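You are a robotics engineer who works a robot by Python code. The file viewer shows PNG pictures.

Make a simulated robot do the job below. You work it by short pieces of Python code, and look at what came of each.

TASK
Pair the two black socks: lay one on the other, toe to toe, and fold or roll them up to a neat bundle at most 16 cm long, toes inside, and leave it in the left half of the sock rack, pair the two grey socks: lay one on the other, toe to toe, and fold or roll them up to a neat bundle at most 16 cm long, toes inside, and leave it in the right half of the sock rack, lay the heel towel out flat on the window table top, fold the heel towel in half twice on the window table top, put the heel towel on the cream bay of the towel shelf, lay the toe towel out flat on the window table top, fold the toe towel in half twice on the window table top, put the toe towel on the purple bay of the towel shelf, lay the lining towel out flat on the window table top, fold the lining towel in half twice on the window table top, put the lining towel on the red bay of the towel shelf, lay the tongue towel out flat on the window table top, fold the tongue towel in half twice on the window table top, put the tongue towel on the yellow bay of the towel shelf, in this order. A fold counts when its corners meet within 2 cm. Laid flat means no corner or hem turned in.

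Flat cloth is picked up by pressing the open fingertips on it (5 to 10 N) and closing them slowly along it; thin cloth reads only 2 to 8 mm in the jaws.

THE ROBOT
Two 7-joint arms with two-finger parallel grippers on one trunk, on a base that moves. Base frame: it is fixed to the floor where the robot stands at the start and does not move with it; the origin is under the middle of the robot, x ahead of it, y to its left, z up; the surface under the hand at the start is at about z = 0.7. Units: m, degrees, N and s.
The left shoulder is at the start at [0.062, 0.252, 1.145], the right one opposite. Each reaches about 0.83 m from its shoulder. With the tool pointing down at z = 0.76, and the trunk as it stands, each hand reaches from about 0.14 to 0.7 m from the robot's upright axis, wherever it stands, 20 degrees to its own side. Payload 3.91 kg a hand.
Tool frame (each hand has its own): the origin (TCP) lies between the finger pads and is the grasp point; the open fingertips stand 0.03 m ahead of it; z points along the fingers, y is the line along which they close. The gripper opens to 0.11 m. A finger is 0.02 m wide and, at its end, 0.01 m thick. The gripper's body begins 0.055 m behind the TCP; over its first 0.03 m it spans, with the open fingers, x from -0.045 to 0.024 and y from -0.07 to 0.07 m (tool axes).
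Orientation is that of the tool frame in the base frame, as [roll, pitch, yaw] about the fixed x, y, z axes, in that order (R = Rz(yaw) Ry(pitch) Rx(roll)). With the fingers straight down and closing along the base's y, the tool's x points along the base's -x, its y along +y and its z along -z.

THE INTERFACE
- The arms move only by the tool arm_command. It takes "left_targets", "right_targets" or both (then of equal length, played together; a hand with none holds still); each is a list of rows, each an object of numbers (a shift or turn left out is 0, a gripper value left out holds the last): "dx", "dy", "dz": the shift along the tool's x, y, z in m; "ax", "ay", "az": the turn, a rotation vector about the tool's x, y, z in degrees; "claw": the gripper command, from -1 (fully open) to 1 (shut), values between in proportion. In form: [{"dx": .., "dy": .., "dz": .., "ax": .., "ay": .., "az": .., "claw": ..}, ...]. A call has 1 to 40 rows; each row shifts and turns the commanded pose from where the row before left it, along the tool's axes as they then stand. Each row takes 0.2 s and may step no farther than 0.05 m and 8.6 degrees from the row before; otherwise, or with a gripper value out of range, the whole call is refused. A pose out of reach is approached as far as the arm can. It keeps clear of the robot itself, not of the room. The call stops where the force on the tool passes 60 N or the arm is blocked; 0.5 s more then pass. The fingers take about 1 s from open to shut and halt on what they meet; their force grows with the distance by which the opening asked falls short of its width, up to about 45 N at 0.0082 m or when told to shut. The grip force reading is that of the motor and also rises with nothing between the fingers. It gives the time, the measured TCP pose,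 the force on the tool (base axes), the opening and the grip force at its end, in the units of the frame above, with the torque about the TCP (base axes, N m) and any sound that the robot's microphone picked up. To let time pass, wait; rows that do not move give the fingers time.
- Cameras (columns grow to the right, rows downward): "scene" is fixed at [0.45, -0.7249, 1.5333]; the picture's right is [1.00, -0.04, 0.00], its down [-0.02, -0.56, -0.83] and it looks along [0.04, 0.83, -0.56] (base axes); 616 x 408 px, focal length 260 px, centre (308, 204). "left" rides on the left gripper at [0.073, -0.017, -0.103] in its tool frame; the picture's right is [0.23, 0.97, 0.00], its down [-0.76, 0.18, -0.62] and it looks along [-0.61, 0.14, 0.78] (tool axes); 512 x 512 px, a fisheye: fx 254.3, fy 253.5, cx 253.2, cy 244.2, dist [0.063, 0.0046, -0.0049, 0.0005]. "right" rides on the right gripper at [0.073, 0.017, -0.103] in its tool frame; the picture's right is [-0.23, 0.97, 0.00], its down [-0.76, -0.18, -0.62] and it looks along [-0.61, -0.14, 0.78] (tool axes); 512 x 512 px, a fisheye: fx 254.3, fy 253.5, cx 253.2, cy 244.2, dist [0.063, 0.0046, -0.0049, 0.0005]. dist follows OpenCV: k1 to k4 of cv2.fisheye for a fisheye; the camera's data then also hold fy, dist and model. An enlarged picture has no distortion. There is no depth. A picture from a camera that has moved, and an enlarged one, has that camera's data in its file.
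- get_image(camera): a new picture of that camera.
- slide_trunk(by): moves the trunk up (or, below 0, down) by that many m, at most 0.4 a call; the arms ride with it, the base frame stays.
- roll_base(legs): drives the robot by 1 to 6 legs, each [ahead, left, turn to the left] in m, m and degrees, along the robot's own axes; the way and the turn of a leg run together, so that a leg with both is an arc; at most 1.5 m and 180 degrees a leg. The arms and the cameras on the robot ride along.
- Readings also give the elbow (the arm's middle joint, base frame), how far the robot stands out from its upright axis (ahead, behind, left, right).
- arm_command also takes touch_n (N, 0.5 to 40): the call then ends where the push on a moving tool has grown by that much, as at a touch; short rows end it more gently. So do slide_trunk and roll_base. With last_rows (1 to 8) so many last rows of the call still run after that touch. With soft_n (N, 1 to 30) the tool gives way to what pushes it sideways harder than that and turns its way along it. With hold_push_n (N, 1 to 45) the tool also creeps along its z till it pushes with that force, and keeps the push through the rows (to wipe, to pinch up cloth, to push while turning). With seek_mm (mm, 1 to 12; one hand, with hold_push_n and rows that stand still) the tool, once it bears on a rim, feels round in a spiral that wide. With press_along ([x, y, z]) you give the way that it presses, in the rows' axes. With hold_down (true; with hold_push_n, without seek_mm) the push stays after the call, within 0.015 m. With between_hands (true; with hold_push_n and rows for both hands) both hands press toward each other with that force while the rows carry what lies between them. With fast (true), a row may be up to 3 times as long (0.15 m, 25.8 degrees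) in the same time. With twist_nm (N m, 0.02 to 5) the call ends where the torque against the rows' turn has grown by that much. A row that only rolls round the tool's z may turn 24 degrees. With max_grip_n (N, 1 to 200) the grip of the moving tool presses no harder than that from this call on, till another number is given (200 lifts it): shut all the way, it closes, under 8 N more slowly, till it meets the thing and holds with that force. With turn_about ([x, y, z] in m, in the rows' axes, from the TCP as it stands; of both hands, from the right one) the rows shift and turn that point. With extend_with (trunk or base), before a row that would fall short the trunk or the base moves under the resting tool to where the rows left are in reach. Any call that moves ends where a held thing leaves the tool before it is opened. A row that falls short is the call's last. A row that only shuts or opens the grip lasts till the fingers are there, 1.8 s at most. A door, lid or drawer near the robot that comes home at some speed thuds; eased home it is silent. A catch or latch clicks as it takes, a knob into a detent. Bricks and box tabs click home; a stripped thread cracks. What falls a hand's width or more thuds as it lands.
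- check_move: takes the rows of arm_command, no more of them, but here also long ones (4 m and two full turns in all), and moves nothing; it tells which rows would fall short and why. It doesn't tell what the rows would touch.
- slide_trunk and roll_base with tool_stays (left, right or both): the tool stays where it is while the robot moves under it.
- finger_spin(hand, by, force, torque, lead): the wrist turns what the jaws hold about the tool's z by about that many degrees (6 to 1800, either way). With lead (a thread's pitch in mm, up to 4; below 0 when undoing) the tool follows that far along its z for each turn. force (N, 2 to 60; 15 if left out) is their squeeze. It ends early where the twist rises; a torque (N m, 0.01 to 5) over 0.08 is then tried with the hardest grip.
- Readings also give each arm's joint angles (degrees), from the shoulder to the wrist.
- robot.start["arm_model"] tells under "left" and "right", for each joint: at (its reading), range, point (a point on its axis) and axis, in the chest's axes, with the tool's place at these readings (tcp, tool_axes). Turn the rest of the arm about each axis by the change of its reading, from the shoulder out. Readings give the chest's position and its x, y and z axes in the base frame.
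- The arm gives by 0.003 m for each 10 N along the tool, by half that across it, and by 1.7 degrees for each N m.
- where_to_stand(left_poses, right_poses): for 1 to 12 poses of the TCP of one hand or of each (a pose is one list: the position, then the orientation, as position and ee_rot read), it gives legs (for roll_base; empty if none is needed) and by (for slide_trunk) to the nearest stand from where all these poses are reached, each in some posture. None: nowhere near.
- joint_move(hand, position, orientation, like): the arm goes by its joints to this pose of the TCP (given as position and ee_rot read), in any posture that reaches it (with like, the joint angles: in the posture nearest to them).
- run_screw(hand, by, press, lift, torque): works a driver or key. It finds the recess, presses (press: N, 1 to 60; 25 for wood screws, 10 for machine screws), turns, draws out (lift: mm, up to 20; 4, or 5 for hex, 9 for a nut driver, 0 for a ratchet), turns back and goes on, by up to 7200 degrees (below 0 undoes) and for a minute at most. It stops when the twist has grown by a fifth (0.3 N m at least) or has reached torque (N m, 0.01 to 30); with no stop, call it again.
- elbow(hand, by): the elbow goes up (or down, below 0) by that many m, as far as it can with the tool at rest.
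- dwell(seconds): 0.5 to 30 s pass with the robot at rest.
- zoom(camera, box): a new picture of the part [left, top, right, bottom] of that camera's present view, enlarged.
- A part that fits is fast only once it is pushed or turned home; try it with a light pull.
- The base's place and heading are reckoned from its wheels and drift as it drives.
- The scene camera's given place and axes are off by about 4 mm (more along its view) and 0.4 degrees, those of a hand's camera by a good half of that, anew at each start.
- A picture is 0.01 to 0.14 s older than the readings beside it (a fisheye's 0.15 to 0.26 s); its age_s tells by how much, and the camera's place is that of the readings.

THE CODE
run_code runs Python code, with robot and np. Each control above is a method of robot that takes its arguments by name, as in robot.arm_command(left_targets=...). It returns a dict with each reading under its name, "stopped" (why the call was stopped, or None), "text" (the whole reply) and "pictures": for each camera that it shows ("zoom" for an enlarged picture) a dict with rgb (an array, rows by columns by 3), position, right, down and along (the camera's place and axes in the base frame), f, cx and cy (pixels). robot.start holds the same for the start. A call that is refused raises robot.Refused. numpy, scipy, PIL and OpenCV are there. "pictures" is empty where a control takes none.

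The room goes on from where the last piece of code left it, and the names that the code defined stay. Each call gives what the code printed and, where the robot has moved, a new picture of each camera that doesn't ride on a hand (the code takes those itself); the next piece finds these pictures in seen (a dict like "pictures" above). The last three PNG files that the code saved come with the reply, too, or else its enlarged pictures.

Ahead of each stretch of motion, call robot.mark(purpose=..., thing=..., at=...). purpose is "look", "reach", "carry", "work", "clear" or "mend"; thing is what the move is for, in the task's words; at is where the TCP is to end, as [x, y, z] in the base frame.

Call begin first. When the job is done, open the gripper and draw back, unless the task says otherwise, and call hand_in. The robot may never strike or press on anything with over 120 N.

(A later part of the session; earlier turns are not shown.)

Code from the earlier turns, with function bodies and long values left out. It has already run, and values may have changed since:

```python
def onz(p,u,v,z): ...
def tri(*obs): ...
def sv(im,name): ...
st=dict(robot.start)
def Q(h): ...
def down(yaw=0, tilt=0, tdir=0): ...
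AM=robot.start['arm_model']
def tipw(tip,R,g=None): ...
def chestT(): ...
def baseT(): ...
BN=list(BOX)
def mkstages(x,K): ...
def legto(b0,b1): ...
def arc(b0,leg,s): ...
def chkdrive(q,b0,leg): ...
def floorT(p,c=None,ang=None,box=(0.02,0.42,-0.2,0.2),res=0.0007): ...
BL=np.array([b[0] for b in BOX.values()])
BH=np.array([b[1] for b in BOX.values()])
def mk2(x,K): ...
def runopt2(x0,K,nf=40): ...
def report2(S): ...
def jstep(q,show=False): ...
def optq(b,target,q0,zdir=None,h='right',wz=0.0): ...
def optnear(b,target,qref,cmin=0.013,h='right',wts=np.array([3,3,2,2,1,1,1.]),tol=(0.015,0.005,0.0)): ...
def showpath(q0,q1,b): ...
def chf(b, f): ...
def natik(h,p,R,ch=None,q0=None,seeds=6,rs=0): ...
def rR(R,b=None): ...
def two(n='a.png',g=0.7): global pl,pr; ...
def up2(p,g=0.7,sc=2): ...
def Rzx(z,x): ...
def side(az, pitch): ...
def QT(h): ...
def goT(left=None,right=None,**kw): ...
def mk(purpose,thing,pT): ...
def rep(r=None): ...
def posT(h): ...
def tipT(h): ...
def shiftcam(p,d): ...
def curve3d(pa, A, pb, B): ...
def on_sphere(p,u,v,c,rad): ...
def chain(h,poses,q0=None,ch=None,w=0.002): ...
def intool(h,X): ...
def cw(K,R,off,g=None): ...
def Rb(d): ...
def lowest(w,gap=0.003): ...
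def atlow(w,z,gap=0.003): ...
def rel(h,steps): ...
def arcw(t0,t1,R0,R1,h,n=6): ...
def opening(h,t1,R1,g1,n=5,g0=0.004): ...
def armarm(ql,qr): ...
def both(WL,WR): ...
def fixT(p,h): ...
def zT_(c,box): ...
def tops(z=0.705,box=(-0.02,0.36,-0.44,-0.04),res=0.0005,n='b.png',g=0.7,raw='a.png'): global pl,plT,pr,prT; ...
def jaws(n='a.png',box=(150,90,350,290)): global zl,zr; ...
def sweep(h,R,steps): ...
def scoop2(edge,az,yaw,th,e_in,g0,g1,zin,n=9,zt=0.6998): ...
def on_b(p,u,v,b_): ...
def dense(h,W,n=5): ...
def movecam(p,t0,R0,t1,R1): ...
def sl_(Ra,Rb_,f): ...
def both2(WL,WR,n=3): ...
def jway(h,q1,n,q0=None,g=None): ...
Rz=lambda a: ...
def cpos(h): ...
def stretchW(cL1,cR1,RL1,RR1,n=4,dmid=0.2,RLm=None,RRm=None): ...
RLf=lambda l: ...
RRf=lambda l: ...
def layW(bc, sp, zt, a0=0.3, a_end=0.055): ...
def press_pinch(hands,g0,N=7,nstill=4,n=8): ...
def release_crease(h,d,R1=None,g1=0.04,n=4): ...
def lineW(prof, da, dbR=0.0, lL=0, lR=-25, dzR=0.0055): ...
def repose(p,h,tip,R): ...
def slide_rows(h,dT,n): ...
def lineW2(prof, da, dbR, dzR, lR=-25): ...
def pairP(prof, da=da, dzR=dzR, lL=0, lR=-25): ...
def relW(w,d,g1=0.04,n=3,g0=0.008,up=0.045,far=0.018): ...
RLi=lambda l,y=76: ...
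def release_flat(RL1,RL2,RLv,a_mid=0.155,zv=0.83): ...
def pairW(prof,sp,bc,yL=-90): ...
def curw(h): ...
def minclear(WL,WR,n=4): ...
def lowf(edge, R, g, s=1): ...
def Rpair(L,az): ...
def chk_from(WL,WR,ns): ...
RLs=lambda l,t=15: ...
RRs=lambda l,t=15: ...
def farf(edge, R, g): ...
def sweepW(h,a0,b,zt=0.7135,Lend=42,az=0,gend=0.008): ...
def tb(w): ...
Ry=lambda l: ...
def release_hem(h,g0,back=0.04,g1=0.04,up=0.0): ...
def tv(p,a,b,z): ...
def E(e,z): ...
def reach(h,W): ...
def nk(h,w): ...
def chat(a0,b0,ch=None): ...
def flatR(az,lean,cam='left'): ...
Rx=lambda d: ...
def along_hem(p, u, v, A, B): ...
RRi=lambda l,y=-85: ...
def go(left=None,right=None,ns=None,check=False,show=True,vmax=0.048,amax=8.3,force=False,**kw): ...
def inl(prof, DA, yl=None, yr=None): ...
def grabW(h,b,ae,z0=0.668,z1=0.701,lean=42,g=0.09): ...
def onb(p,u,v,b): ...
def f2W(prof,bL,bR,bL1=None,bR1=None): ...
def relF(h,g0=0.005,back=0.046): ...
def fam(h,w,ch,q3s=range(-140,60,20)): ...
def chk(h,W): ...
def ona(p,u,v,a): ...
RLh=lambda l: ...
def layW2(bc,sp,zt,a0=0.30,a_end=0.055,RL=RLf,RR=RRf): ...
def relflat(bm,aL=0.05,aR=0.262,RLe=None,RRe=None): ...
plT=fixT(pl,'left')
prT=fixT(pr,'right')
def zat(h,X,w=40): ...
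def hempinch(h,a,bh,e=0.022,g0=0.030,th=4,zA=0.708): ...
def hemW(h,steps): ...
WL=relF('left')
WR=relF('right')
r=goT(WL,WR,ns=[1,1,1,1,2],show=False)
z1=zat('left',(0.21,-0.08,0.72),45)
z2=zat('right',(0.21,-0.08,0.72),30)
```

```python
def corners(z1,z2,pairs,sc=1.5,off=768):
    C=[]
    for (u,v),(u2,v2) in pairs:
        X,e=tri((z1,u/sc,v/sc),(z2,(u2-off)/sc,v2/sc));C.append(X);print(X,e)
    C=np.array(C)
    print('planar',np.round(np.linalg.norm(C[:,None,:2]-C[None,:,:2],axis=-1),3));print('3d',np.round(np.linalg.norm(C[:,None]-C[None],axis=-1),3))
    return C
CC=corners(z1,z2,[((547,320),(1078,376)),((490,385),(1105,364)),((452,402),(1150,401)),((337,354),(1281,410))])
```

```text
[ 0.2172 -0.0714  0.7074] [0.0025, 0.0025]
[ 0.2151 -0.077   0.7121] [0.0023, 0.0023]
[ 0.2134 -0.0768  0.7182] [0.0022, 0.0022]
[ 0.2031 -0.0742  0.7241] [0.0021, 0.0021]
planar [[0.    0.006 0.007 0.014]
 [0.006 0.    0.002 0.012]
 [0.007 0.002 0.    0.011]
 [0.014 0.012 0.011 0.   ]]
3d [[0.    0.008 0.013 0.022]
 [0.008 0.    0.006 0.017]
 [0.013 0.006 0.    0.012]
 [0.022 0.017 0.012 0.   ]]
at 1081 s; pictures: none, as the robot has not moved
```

```python
print(AM['left']['range'],st['trunk travel left (down, up)'],baseT(),chestT()[0])
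print(BN)
ch=chestT()
for nm,w in dict(clamp=tipw((0.12,0.016,0.705),flatR(-45,55)),clampR=tipw((0.12,0.016,0.705),flatR(-45,55,'right')),
   top=tipw((0.43,0.21,1.29),flatR(-45,60)),topR=tipw((0.43,0.21,1.29),flatR(-45,60,'right')),
   land=tipw((0.39,0.255,1.13),flatR(-45,60)),landR=tipw((0.39,0.255,1.13),flatR(-45,60,'right'))).items():
    print(nm);fam('left',w,ch,q3s=range(-140,100,40))
```

```text
[[-66.0, 170.0], [-23.0, 147.0], [-147.0, 147.0], [2.0, 144.0], [-164.0, 164.0], [-115.0, 115.0], [-172.0, 172.0]] [-0.394, 0.12] [np.float64(-0.2647845635276169), np.float64(-0.12899258879253175), np.float64(-1.0000000000000009)] [-0.21656216 -0.1308899   1.1403    ]
['top', 'apron', 'fleg', 'bleg', 'rack', 'shoes', 'wall', 'far', 'floor', 'shelf', 'srack', 'shoes2']
clamp
   [ 100   52 -140  124  137   43 -158] (0.036, 'finger/top')
   [ 100   52 -140  124  -43  -43   22] (0.036, 'finger/top')
   [  68   62 -100  124  -30  -30   -7] (0.033, 'finger/top')
   [ 34  59 -60 124  -4 -25 -45] (0.033, 'finger/top')
   [   6   36  -20  124   37  -35 -108] (0.035, 'finger/top')
   [   6   36  -20  124 -143   35   72] (0.035, 'finger/top')
   [   6  -22   20  124   41  -79 -165] (0.034, 'finger/top')
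   [   6  -22   20  124 -139   79   15] (0.034, 'finger/top')
clampR
   [ 100   52 -140  124  -43  -43 -158] (0.036, 'finger/top')
   [ 100   52 -140  124  137   43   22] (0.036, 'finger/top')
   [  68   62 -100  124  151   30   -7] (0.033, 'finger/top')
   [  6  36 -20 124  37 -35  72] (0.035, 'finger/top')
   [   6   36  -20  124 -143   35 -108] (0.035, 'finger/top')
   [  6 -22  20 124  41 -79  15] (0.034, 'finger/top')
   [   6  -22   20  124 -139   79 -165] (0.034, 'finger/top')
top
   [ 167   41 -140   52  -10   61   37] (0.081, 'body/srack')
   [ 151   47 -100   52  135  -67 -129] (0.082, 'body/srack')
   [ 151   47 -100   52  -45   67   51] (0.082, 'body/srack')
   [ 133   45  -60   52  107  -79 -121] (0.079, 'body/srack')
   [133  45 -60  52 -73  79  59] (0.079, 'body/srack')
   [ 121   34  -20   52   75  -95 -121] (0.081, 'body/srack')
   [ 121   34  -20   52 -105   95   59] (0.081, 'body/srack')
   [ 121   16   20   52   33 -110 -133] (0.082, 'body/srack')
   [ 121   16   20   52 -147  110   47] (0.082, 'body/srack')
   [ -8 146  20  52  12  61  28] (0.082, 'body/srack')
   [ -21  135   60   52  152  -63 -135] (0.076, 'body/srack')
   [-21 135  60  52 -28  63  45] (0.076, 'body/srack')
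topR
   [ 167   41 -140   52  -10   61 -143] (0.081, 'body/srack')
   [ 151   47 -100   52  135  -67   51] (0.082, 'body/srack')
   [ 151   47 -100   52  -45   67 -129] (0.082, 'body/srack')
   [133  45 -60  52 107 -79  59] (0.079, 'body/srack')
   [ 133   45  -60   52  -73   79 -121] (0.079, 'body/srack')
   [121  34 -20  52  75 -95  59] (0.081, 'body/srack')
   [ 121   34  -20   52 -105   95 -121] (0.081, 'body/srack')
   [ 121   16   20   52   33 -110   47] (0.082, 'body/srack')
   [ 121   16   20   52 -147  110 -133] (0.082, 'body/srack')
   [  -8  146   20   52   12   61 -152] (0.082, 'body/srack')
   [-21 135  60  52 152 -63  45] (0.076, 'body/srack')
   [ -21  135   60   52  -28   63 -135] (0.076, 'body/srack')
   [ 133    1   60   52  -16 -113   26] (0.08, 'body/srack')
land
   [ 164   62 -140   78  159  -45 -149] (-0.023, 'cam/srack')
   [ 164   62 -140   78  -21   45   31] (-0.023, 'cam/srack')
   [ 138   68 -100   78  134  -52 -134] (-0.025, 'cam/srack')
   [ 138   68 -100   78  -46   52   46] (-0.025, 'cam/srack')
   [ 110   66  -60   78  116  -62 -126] (-0.025, 'cam/srack')
   [110  66 -60  78 -64  62  54] (-0.025, 'cam/srack')
   [  89   54  -20   78   93  -79 -122] (-0.023, 'cam/srack')
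   [ 89  53 -20  78 -87  79  58] (-0.027, 'cam/srack')
   [  89   24   20   78   54 -109 -130] (-0.026, 'cam/srack')
   [  89   24   20   78 -126  109   50] (-0.026, 'cam/srack')
   [ -7 126  20  78   2  43  16] (-0.023, 'cam/srack')
   [-28 114  60  78 -36  48  40] (-0.025, 'cam/srack')
   [ -28  114   60   78  144  -48 -140] (-0.025, 'cam/srack')
landR
   [ 164   62 -140   78  159  -45   31] (-0.014, 'finger/srack')
   [ 164   62 -140   78  -21   45 -149] (-0.014, 'finger/srack')
   [ 138   68 -100   78  134  -52   46] (-0.016, 'body/srack')
   [ 138   68 -100   78  -46   52 -134] (-0.016, 'body/srack')
   [110  66 -60  78 116 -62  54] (-0.016, 'body/srack')
   [ 110   66  -60   78  -64   62 -126] (-0.016, 'body/srack')
   [ 89  54 -20  78  93 -79  58] (-0.015, 'finger/srack')
   [  89   53  -20   78  -87   79 -122] (-0.017, 'body/srack')
   [  89   24   20   78   54 -109   50] (-0.017, 'body/srack')
   [  89   24   20   78 -126  109 -130] (-0.017, 'body/srack')
   [  -7  126   20   78    2   43 -164] (-0.015, 'finger/srack')
   [ -28  114   60   78  -36   48 -140] (-0.016, 'body/srack')
at 1081 s; pictures: none, as the robot has not moved
```

```python
for nm,w in dict(top=tipw((0.485,0.23,1.275),flatR(45,62)),land=tipw((0.415,0.172,1.132),flatR(45,62))).items():
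    print(nm);fam('left',w,ch,q3s=range(-140,100,30))
print(dict(zip(BN,zip(BL.round(3).tolist(),BH.round(3).tolist()))))
```

```text
top
   [ 161   16 -140   54   84  -70  -14] (0.102, 'finger/srack')
   [ 150   23 -110   54   59  -83  -18] (0.104, 'finger/srack')
   [137  24 -80  54  35 -93 -27] (0.103, 'finger/srack')
   [125  19 -50  55   9 -98 -40] (0.106, 'finger/srack')
   [117   8 -20  54 -21 -96 -54] (0.095, 'fore/shelf')
   [116  -7  10  54 -51 -87 -67] (0.094, 'fore/shelf')
   [122 -19  40  54 -78 -74 -74] (0.104, 'finger/srack')
land
   [ 162   21 -140   91 -110   77 -160] (-0.0, 'body/shelf')
   [ 162   21 -140   91   70  -77   20] (-0.0, 'body/shelf')
   [ 143   32 -110   91 -129   96 -171] (-0.007, 'body/shelf')
   [ 143   32 -110   91   51  -96    9] (-0.007, 'body/shelf')
   [ 123   34  -80   91   30 -108   -5] (0.001, 'body/shelf')
   [ 103   26  -50   91    4 -115  -26] (-0.004, 'body/shelf')
   [  89    6  -20   91  -30 -109  -53] (-0.002, 'body/shelf')
   [ 86 -22  10  91 -61 -87 -74] (-0.007, 'body/shelf')
{'top': ([0.0, -0.8, 0.668], [0.55, 0.004, 0.7]), 'apron': ([0.1, -0.035, 0.612], [0.46, -0.011, 0.67]), 'fleg': ([0.073, -0.05, 0.0], [0.118, -0.006, 0.67]), 'bleg': ([0.469, -0.034, 0.0], [0.519, -0.004, 0.67]), 'rack': ([0.274, 0.09, 0.0], [0.58, 0.76, 0.617]), 'shoes': ([0.285, 0.135, 0.6], [0.56, 0.74, 0.675]), 'wall': ([0.606, -1.0, 0.0], [0.9, 1.5, 2.0]), 'far': ([-1.4, 0.707, 0.69], [0.252, 1.3, 0.728]), 'floor': ([-3.0, -3.0, -1.0], [3.0, 3.0, 0.0]), 'shelf': ([0.345, -0.335, 1.095], [0.62, 0.61, 1.12]), 'srack': ([0.35, 0.29, 1.12], [0.58, 0.6, 1.2]), 'shoes2': ([0.36, 0.135, 0.6], [0.56, 0.74, 0.725])}
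at 1081 s; pictures: none, as the robot has not moved
```

```python
for dz in(0,0.11):
  c2=(ch[0]+np.array([0,0,dz]),ch[1])
  for nm,w in dict(top=tipw((0.485,0.23,1.275),flatR(45,52)),land=tipw((0.415,0.172,1.132),flatR(45,46))).items():
    print(dz,nm);fam('left',w,c2,q3s=range(-140,100,30))
print(ch[1].round(3))
```

```text
0 top
   [ 158   12 -140   39   98  -74  -28] (0.111, 'finger/srack')
   [ 150   17 -110   39   70  -84  -29] (0.114, 'finger/srack')
   [141  18 -80  39  44 -92 -34] (0.117, 'finger/srack')
   [132  14 -50  39  16 -97 -43] (0.115, 'finger/srack')
   [126   6 -20  39 -14 -98 -54] (0.112, 'finger/srack')
   [125  -4  10  39 -45 -92 -63] (0.111, 'finger/srack')
   [130 -13  40  39 -74 -83 -68] (0.118, 'finger/srack')
0 land
   [ 163   21 -140   81   90  -72    4] (0.014, 'finger/shelf')
   [ 147   31 -110   81   69  -92    1] (0.017, 'finger/shelf')
   [ 128   33  -80   81   49 -106   -8] (0.013, 'finger/shelf')
   [  96  -15   10   81  -52 -105  -72] (0.012, 'finger/shelf')
0.11 top
   [ 156   19 -140   61   87  -68   -9] (0.115, 'finger/srack')
   [ 144   27 -110   61   63  -83  -13] (0.117, 'finger/srack')
   [129  28 -80  61  41 -94 -21] (0.114, 'finger/srack')
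   [ 116   23  -50   61   16 -101  -34] (0.111, 'finger/srack')
   [ 107   10  -20   61  -14 -101  -50] (0.117, 'finger/srack')
   [105  -6  10  61 -45 -92 -66] (0.11, 'finger/srack')
   [112 -20  40  61 -72 -78 -75] (0.109, 'finger/srack')
0.11 land
   [ 153   23 -140   88 -101   69 -162] (0.011, 'finger/shelf')
   [ 153   23 -140   88   79  -69   18] (0.011, 'finger/shelf')
   [ 136   34 -110   88 -120   88 -170] (0.018, 'finger/shelf')
   [ 136   34 -110   88   60  -88   10] (0.018, 'finger/shelf')
   [ 116   35  -80   88   42 -102   -1] (0.018, 'finger/shelf')
   [  97   28  -50   88   18 -111  -18] (0.018, 'finger/shelf')
   [  83    9  -20   88  -16 -112  -44] (0.013, 'finger/shelf')
   [ 81 -17  10  88 -50 -96 -69] (0.016, 'finger/shelf')
[[ 0.889  0.017  0.458]
 [-0.015  1.    -0.008]
 [-0.458  0.     0.889]]
at 1081 s; pictures: none, as the robot has not moved
```

```python
cen=np.array([0.152,-0.139]);tg=np.array([0.19,-0.031])
WL=[tipw((0.205,-0.035,0.80),flatR(-20,-5),0.045),tipw((0.15,0.06,0.81),flatR(-45,25),0.055),tipw((0.09,0.115,0.77),flatR(-55,48),0.06)]
WR=[tipw((0.20,-0.175,0.778),Rb(-12)*down(75,8,90),0.045),tipw((0.16,-0.145,0.765),down(55),0.05),tipw((*cen,0.738),down(50),0.05)]
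W2=[tipw((*cen,0.7135),down(50)),tipw((*(cen+tg)/2,0.7135),down(90)),tipw((*tg,0.7135),down(130))]
goT(WL,WR,ns=[4,5,4],check=True);both2(WL+[WL[-1]]*3,WR+W2,2);print(chk('right',WR+W2))
```

```text
[4, 5, 4] every row is in reach
0.0 0.0 (0.053, 'body', 'body') [104  24 -94  87  94 -81 -36] (0.069, 'fore/shelf') [ 94  20 -81  81  89 -86 -23] (0.082, 'fore/shelf')
0.0 0.0 (0.046, 'body', 'body') [108  27 -98  99  84 -82 -36] (0.088, 'fore/shelf') [ 95  20 -83  88  83 -86  -9] (0.093, 'fore/shelf')
0.0 0.0 (0.068, 'body', 'body') [107  44 -99 120  69 -72 -42] (0.131, 'finger/top') [ 94  19 -85  95  74 -86  10] (0.097, 'finger/top')
0.0 0.0 (0.104, 'body', 'body') [ 104   64 -102  134   55  -56  -55] (0.149, 'finger/top') [ 93  15 -88 100  66 -90  28] (0.094, 'finger/top')
0.0 0.0 (0.148, 'body', 'body') [  97   77 -106  137   42  -35  -63] (0.147, 'finger/top') [ 92  15 -89  99  65 -89  31] (0.081, 'finger/top')
0.0 0.0 (0.191, 'finger', 'body') [  90   86 -112  132   32  -10  -69] (0.156, 'finger/top') [ 90  14 -89  98  63 -88  34] (0.067, 'finger/top')
0.0 0.0 (0.189, 'finger', 'body') [  90   86 -112  132   32  -10  -69] (0.156, 'finger/top') [ 90  14 -90  97  62 -87  33] (0.055, 'finger/top')
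0.0 0.0 (0.188, 'finger', 'body') [  90   86 -112  132   32  -10  -69] (0.156, 'finger/top') [ 88  14 -91  96  61 -86  32] (0.043, 'finger/top')
0.0 0.0 (0.17, 'finger', 'body') [  90   86 -112  132   32  -10  -69] (0.156, 'finger/top') [ 91   9 -93  90  64 -84  12] (0.042, 'finger/top')
0.0 0.0 (0.158, 'finger', 'body') [  90   86 -112  132   32  -10  -69] (0.156, 'finger/top') [ 93   4 -95  84  66 -82  -8] (0.042, 'finger/top')
0.0 0.0 (0.152, 'finger', 'body') [  90   86 -112  132   32  -10  -69] (0.156, 'finger/top') [ 94  -2 -96  76  69 -80 -30] (0.043, 'finger/top')
0.0 0.0 (0.134, 'finger', 'body') [  90   86 -112  132   32  -10  -69] (0.156, 'finger/top') [ 95  -7 -97  68  71 -78 -52] (0.043, 'finger/top')
right hand would fall short: row 6 (row 6: the arm would meet the other arm; short by 0.053 m and 37.0 degrees; the last pose is in reach with the trunk moved by -0.2 m; with extend_with the robot looks for a place from which the rows are in reach)
at 1081 s; pictures: scene
```

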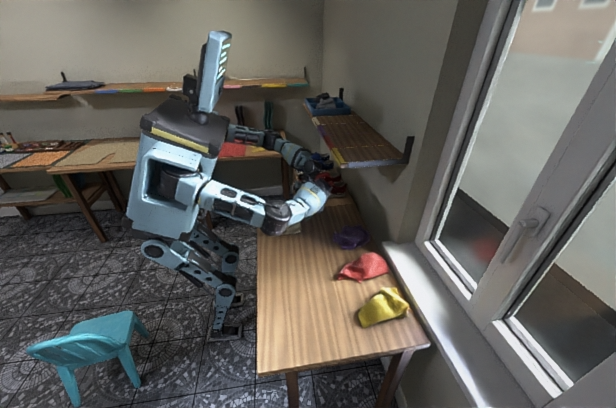

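```python
WL=[tipw((0.21,-0.04,0.795),flatR(-20,-5),0.045),tipw((0.17,0.04,0.795),flatR(-42,22),0.055),tipw((0.12,0.08,0.755),flatR(-55,45),0.06)]
WR[-1]=tipw((*cen,0.732),down(50),0.05)
minclear(WL+[WL[-1]]*3,WR+W2,2)
mk('reach','heel towel',WR[-1][0])
r=goT(WL,WR,ns=[4,4,4],show=False);rep(r)
r=goT(None,[tipw((*cen,0.7125),down(50))],ns=[4],touch_n=4,show=False);rep(r)
tops(0.712,(0.0,0.30,-0.26,0.06),0.00042)
```

```text
armarm (0.042, 'body', 'body', 1) L (0.07, 'fore/shelf', 0) R (0.042, 'finger/top', 8) err 0
t 1084.2 stop None
  left tip [0.119 0.078 0.755] gap 0.0602 F [-0.1, -0.8, -0.3] q [88.1, 76.4, -106.8, 129.8, 29.9, -18.8, -61.5] (0.12, 'finger/top')
  right tip [ 0.152 -0.141  0.731] gap 0.0504 F [0.6, 0.7, 0.3] q [91.4, 14.2, -91.5, 98.1, 63.7, -86.2, 34.5] (0.06, 'finger/top')
t 1085.8 stop stopped in row 4 (right hand): the force on the tool changed by as much as was asked; the commanded pose now lies on the row's line, as far along as the tool got
  left tip [0.119 0.078 0.755] gap 0.0602 F [0.4, 0.0, 0.7] q [88.2, 76.3, -106.8, 129.8, 30.1, -19.0, -61.4] (0.12, 'finger/top')
  right tip [ 0.152 -0.139  0.716] gap 0.0504 F [-0.7, -0.7, 2.7] q [90.1, 13.5, -92.2, 96.2, 62.4, -84.9, 33.7] (0.045, 'finger/top')
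at 1086 s; pictures: scene, b.png, a.png
```

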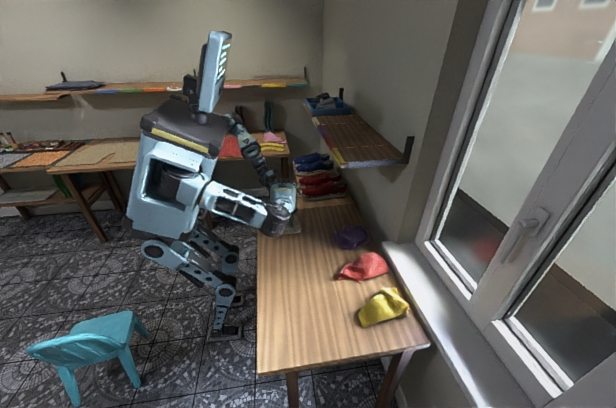

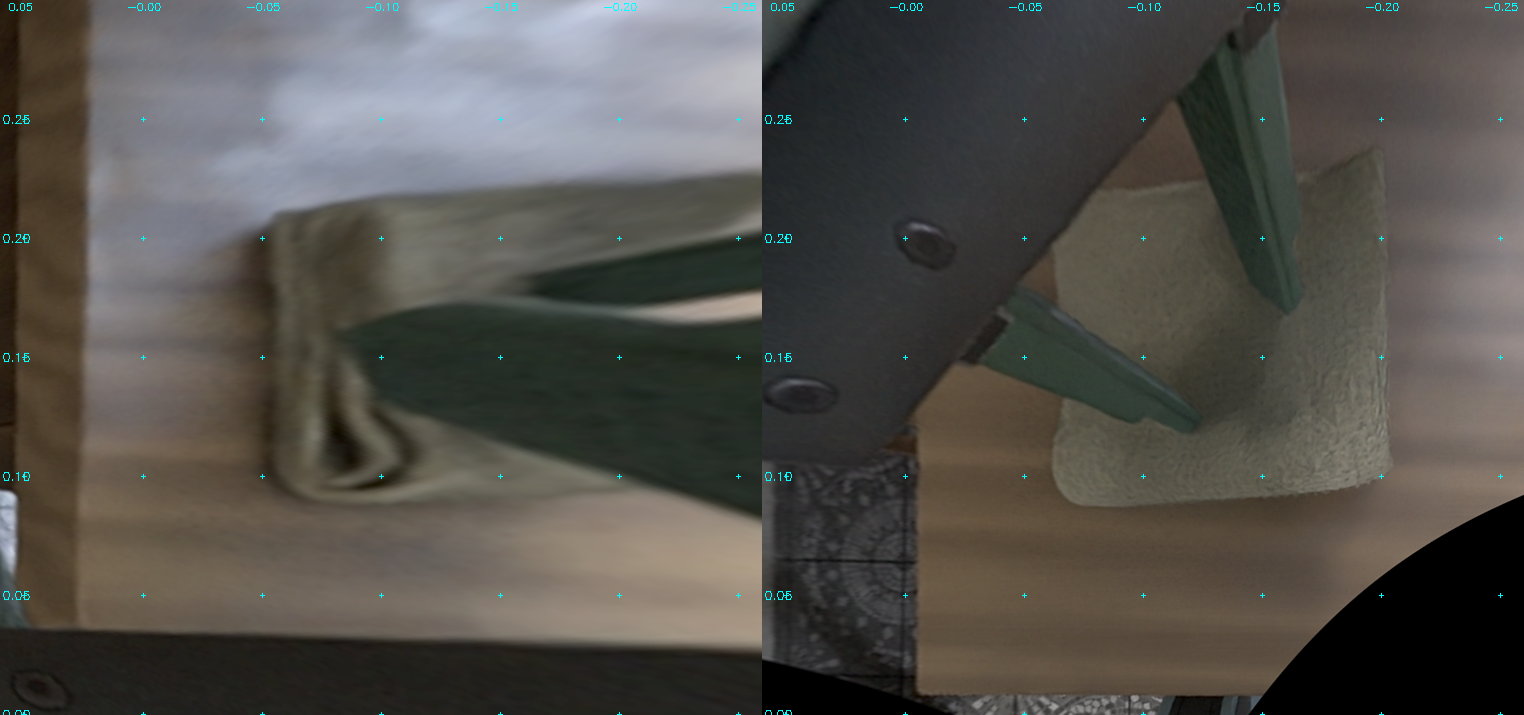

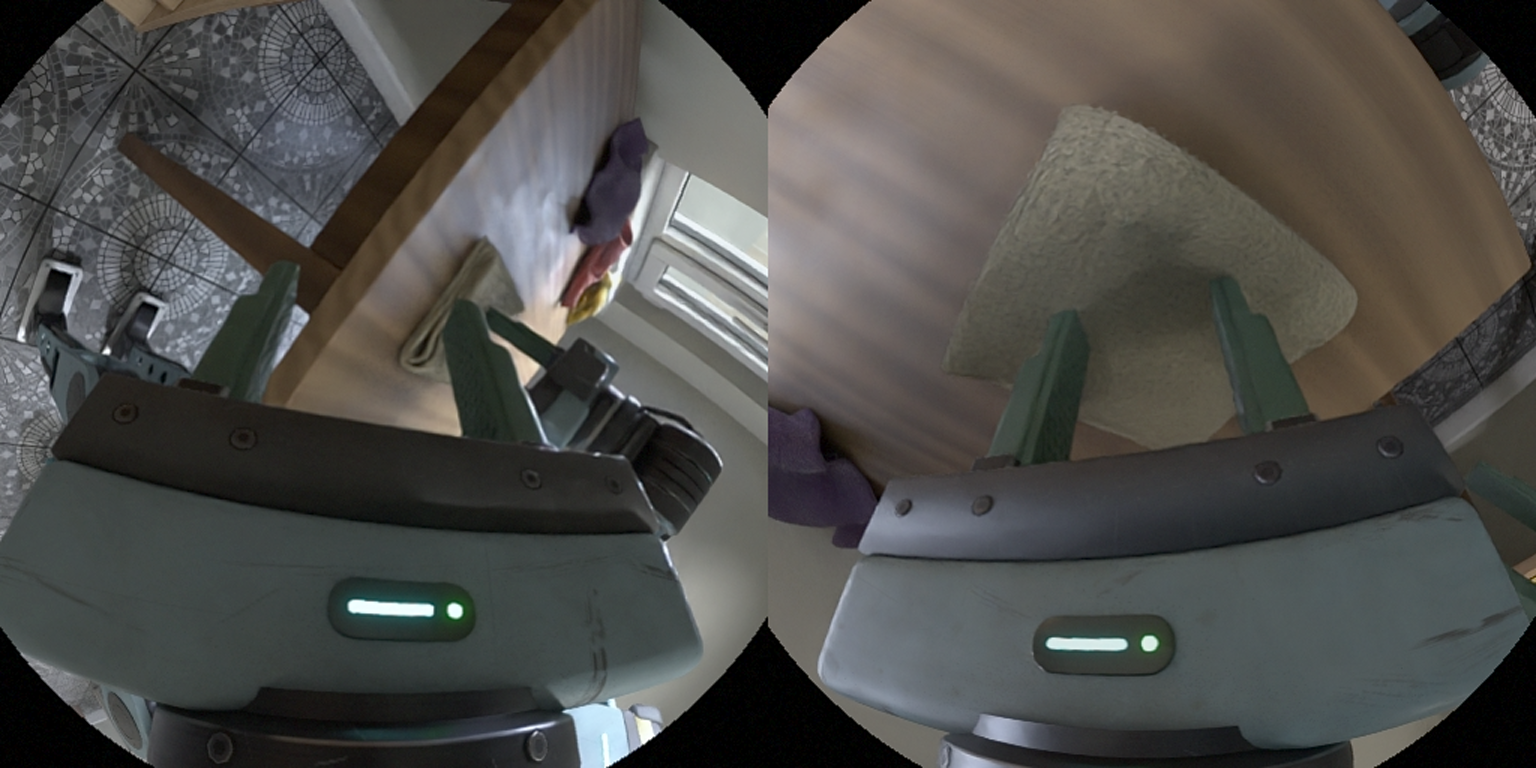

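```python
zz=0.7143
W2=[tipw((*(cen+(tg-cen)*0.02),zz),down(51)),tipw((*(cen+tg)/2,zz),down(90)),tipw((*tg,zz),down(130))]
mk('work','heel towel',W2[-1][0])
r=goT(None,W2,ns=[1,6,6],show=False);rep(r)
tops(0.712,(0.04,0.34,-0.18,0.14),0.00042)
```

```text
t 1088.8 stop None
  left tip [0.119 0.078 0.755] gap 0.0602 F [0.1, 0.0, 0.1] q [88.1, 76.2, -106.8, 129.8, 30.0, -19.0, -61.4] (0.119, 'finger/top')
  right tip [ 0.19  -0.031  0.716] gap 0.0504 F [-0.3, -1.0, 3.2] q [95.9, -7.0, -97.7, 68.6, 71.9, -78.0, -52.4] (0.044, 'finger/top')
at 1089 s; pictures: scene, b.png, a.png
```

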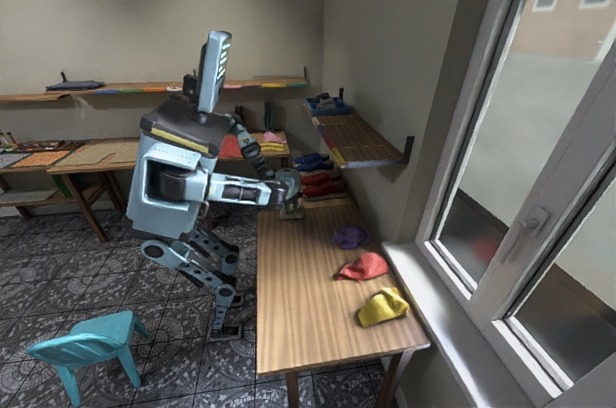

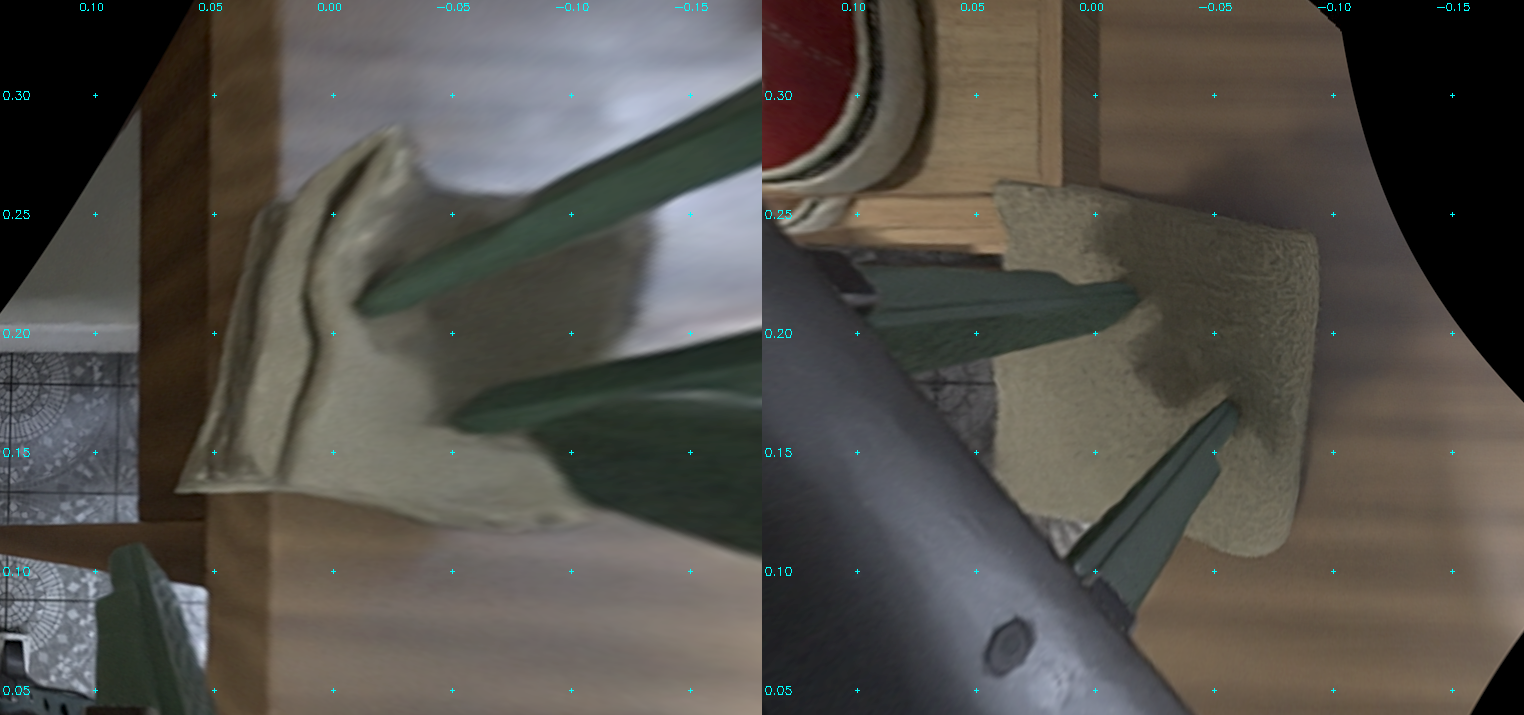

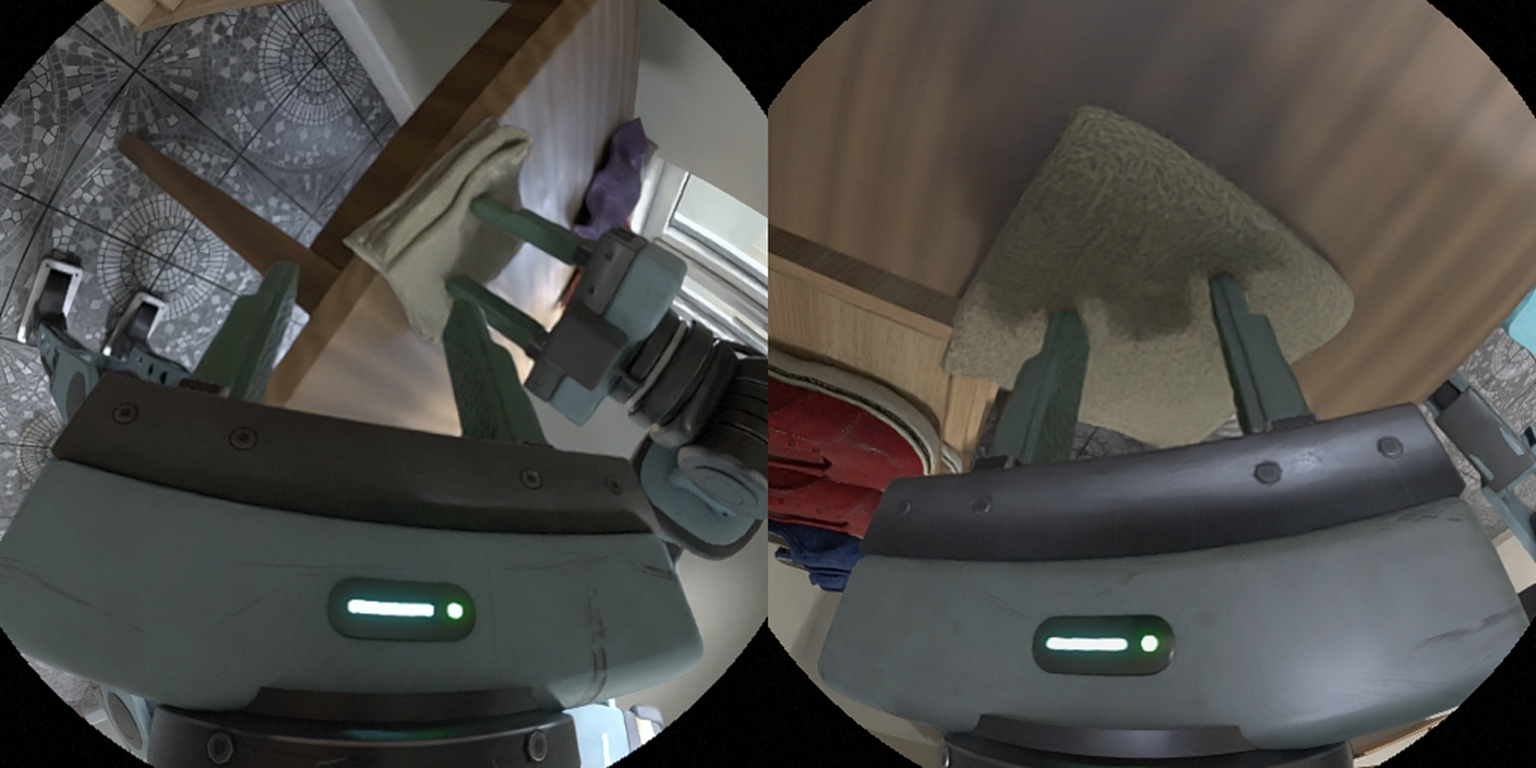

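```python
sF=-1;Rc=flatR(-55,55);uaz=np.array([np.cos(np.radians(-55)),np.sin(np.radians(-55)),0])
print(Rc.apply([0,1,0]))
E=np.array([0.155,0.016,0.701])
WL=[lowf(E-uaz*0.072+[0,0,0.01],flatR(-55,50),0.072,sF),lowf(E-uaz*0.052+[0,0,-0.02],Rc,0.08,sF)]
WR=[tipw((0.19,-0.034,0.755),down(130)),tipw((0.185,-0.10,0.81),down(105,12,90))]
minclear(WL,WR,3)
mk('reach','heel towel',WL[-1][0])
r=goT(WL,WR,ns=[2,3],show=False);rep(r)
tops(0.712,(0.04,0.34,-0.18,0.14),0.00042)
z1=zat('left',(0.137,0.04,0.705),50);z2=zat('right',(0.137,0.04,0.705),40)
sv(np.hstack([up2(z1,sc=1.5),up2(z2,sc=1.5)]),'c.png')
```

```text
[ 0.32898993 -0.46984631  0.81915204]
armarm (0.088, 'finger', 'body', 0) L (0.064, 'finger/top', 5) R (0.059, 'finger/top', 0) err 0
t 1090.5 stop None
  left tip [0.137 0.04  0.713] gap 0.0805 F [0.6, -0.8, 0.2] q [61.8, 67.2, -85.4, 119.4, 1.9, -10.7, -42.2] (0.064, 'finger/top')
  right tip [ 0.185 -0.1    0.806] gap 0.0504 F [-0.2, 0.1, -0.5] q [100.2, 15.1, -88.3, 97.6, 75.0, -77.0, -23.9] (0.121, 'fore/shelf')
at 1090 s; pictures: scene, b.png, a.png, c.png
```

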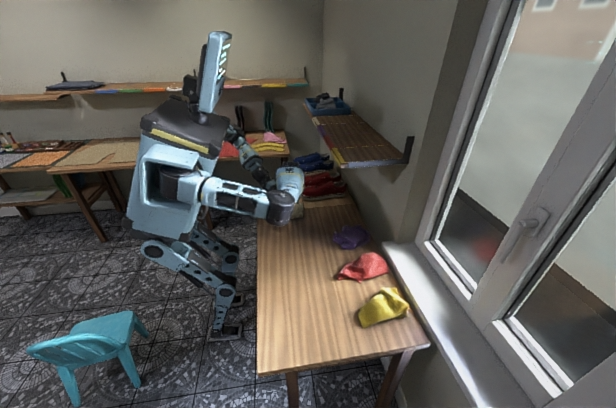

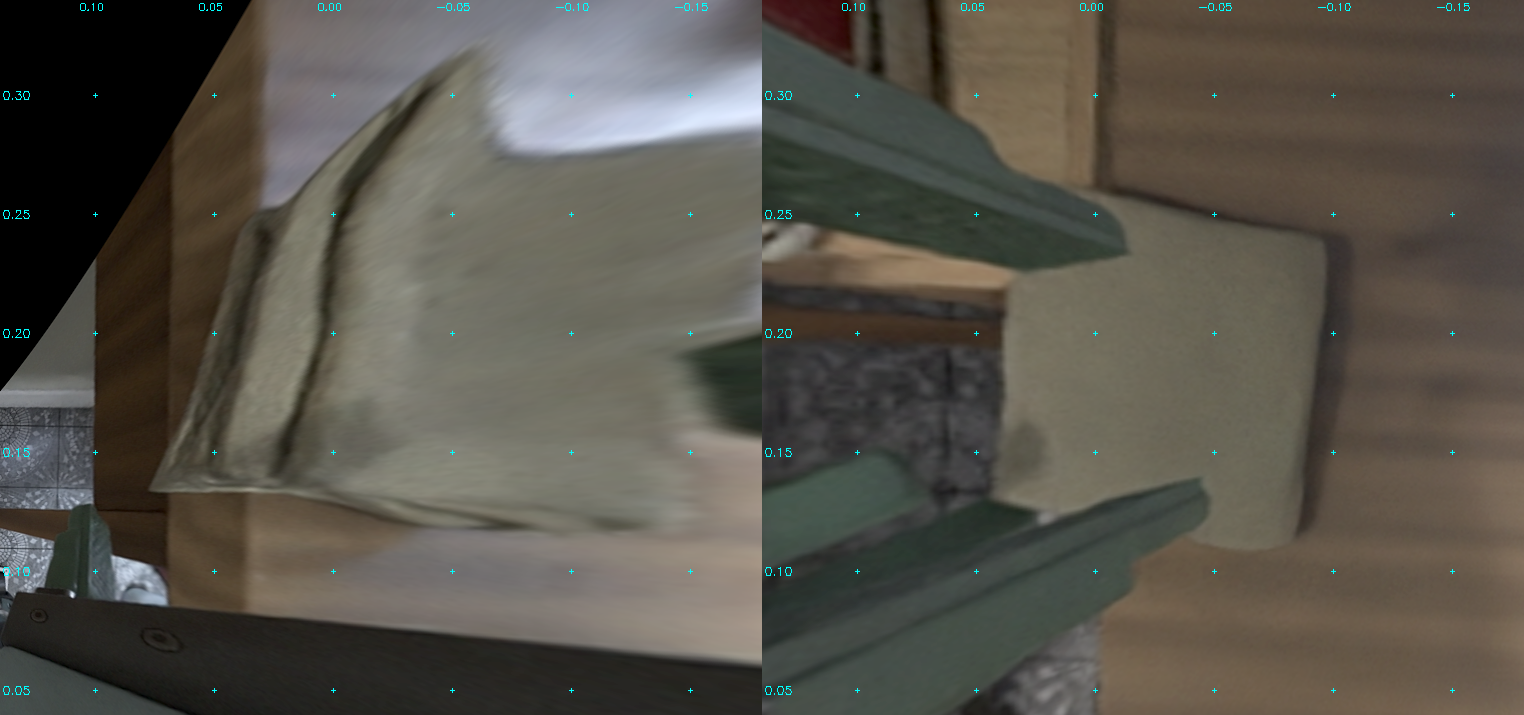

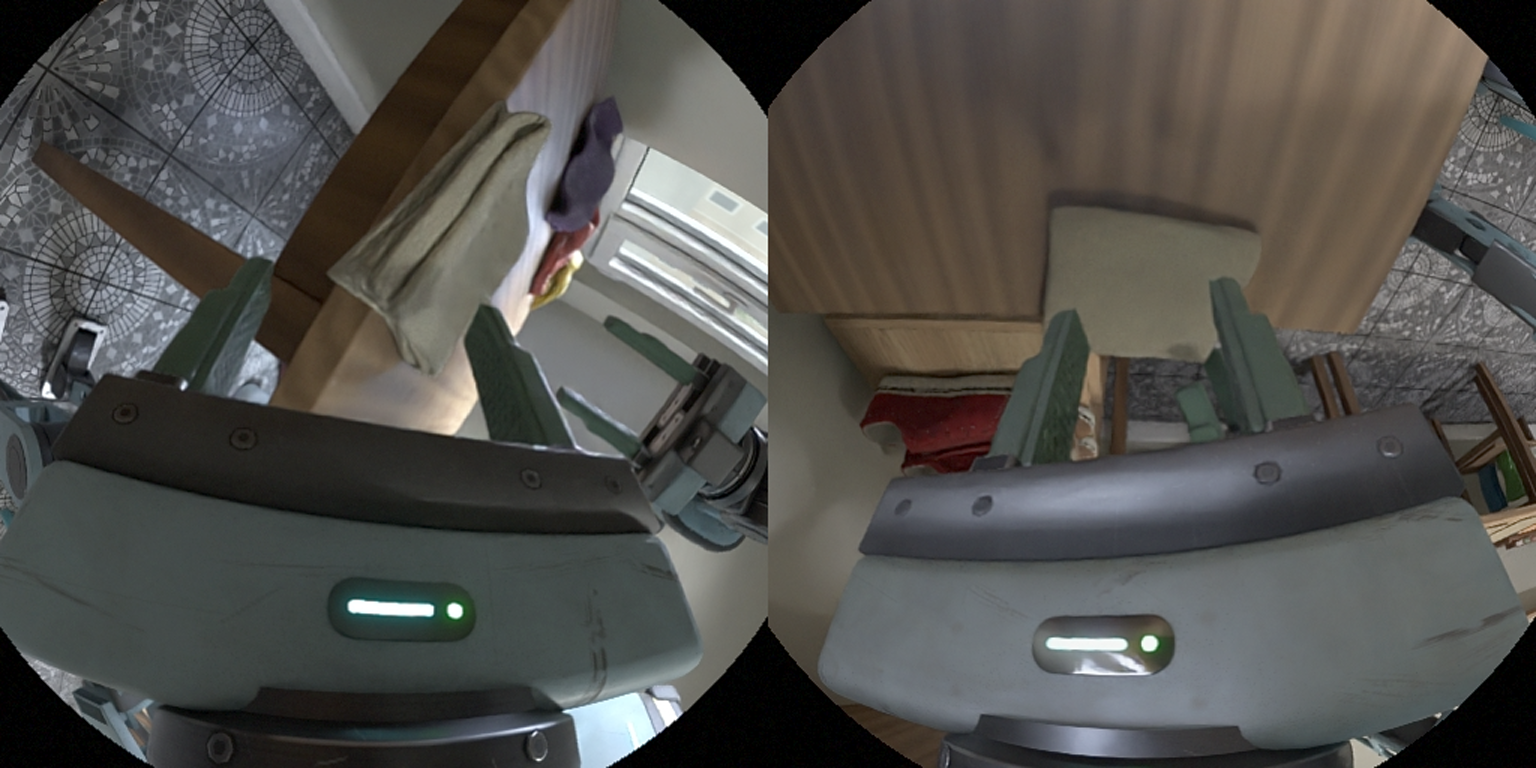

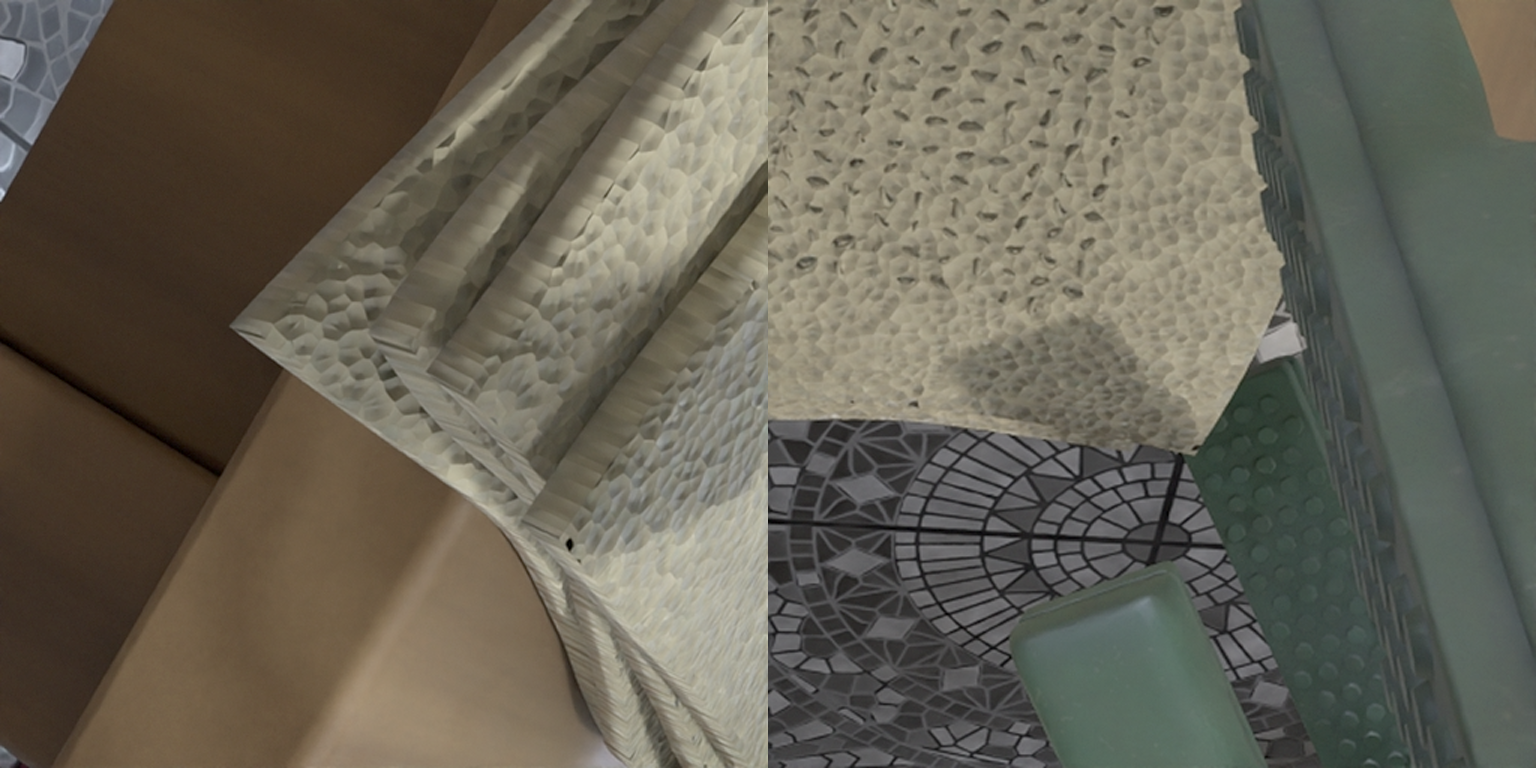

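```python
print(tri((z1,575/1.5,552/1.5),(z2,(1197-768)/1.5,452/1.5)))
for nm,(u,v) in dict(L1=(235,327),L2=(385,340),L3=(445,380),L4=(550,540)).items(): print(nm,[onb(z1,u/1.5,v/1.5,b).round(4) for b in(0.036,0.042,0.048)])
print([onb(plT,548/1.5,120/1.5,b).round(3) for b in (0.01,0.02,0.03)])
print(onz(plT,300/1.5,350/1.5,0.7),onz(prT,(1040-768)/1.5,317/1.5,0.7005),onz(prT,(1330-768)/1.5,331/1.5,0.7005),onz(z1,450/1.5,510/1.5,0.7005))
```

```text
(array([0.1335, 0.0315, 0.7227]), [0.0008, 0.0008])
L1 [array([0.1363, 0.036 , 0.6852]), array([0.136 , 0.042 , 0.6892]), array([0.1356, 0.048 , 0.6931])]
L2 [array([0.1417, 0.036 , 0.699 ]), array([0.1411, 0.042 , 0.7024]), array([0.1405, 0.048 , 0.7058])]
L3 [array([0.1412, 0.036 , 0.706 ]), array([0.1406, 0.042 , 0.7091]), array([0.14  , 0.048 , 0.7122])]
L4 [array([0.1339, 0.036 , 0.7219]), array([0.1336, 0.042 , 0.7243]), array([0.1333, 0.048 , 0.7267])]
[array([0.267, 0.01 , 0.729]), array([0.258, 0.02 , 0.732]), array([0.25 , 0.03 , 0.735])]
[0.10415125 0.04796265 0.7       ] [0.26564245 0.00661657 0.7005    ] [0.02331458 0.0101219  0.7005    ] [0.13272534 0.01018976 0.7005    ]
at 1090 s; pictures: none, as the robot has not moved
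```

```python
def clampW(E,R,s,z0=0.663,g=0.095):
    E=np.array(E,float);z1=E[2];f_=lambda z:np.array([E[0],E[1],z])
    W=[lowf(f_(z0),R,g,s)]+[lowf(f_(z0+(z1-z0)*f),R,gg,s) for f,gg in((0.35,g-0.015),(0.7,g-0.03),(0.93,g-0.045),(1,0.036),(1,0.024),(1,0.012))]
    W.append((W[-1][0],R,0.0));return W
E=np.array([0.150,0.0175,0.703])
W=clampW(E,Rc,sF)
mk('reach','heel towel',W[-1][0])
r=goT(W,None,ns=[3,1,1,1,1,1,1,2],show=False);rep(r)
z1=zT_('left',[150,90,350,290]);z2=zat('right',(0.145,0.025,0.715),50)
sv(np.hstack([up2(z1,sc=1.5),up2(z2,sc=1.5)]),'c.png')
```

```text
t 1093.3 stop None
  left tip [0.154 0.014 0.712] gap 0.0094 F [1.2, -0.9, 5.9] q [63.7, 62.4, -85.9, 117.1, 2.8, -12.8, -42.6] (0.039, 'finger/top')
  right tip [ 0.185 -0.101  0.807] gap 0.0504 F [0.1, -0.4, 0.0] q [100.2, 14.9, -88.4, 97.3, 75.1, -77.1, -24.1] (0.121, 'fore/shelf')
at 1093 s; pictures: scene, c.png
```

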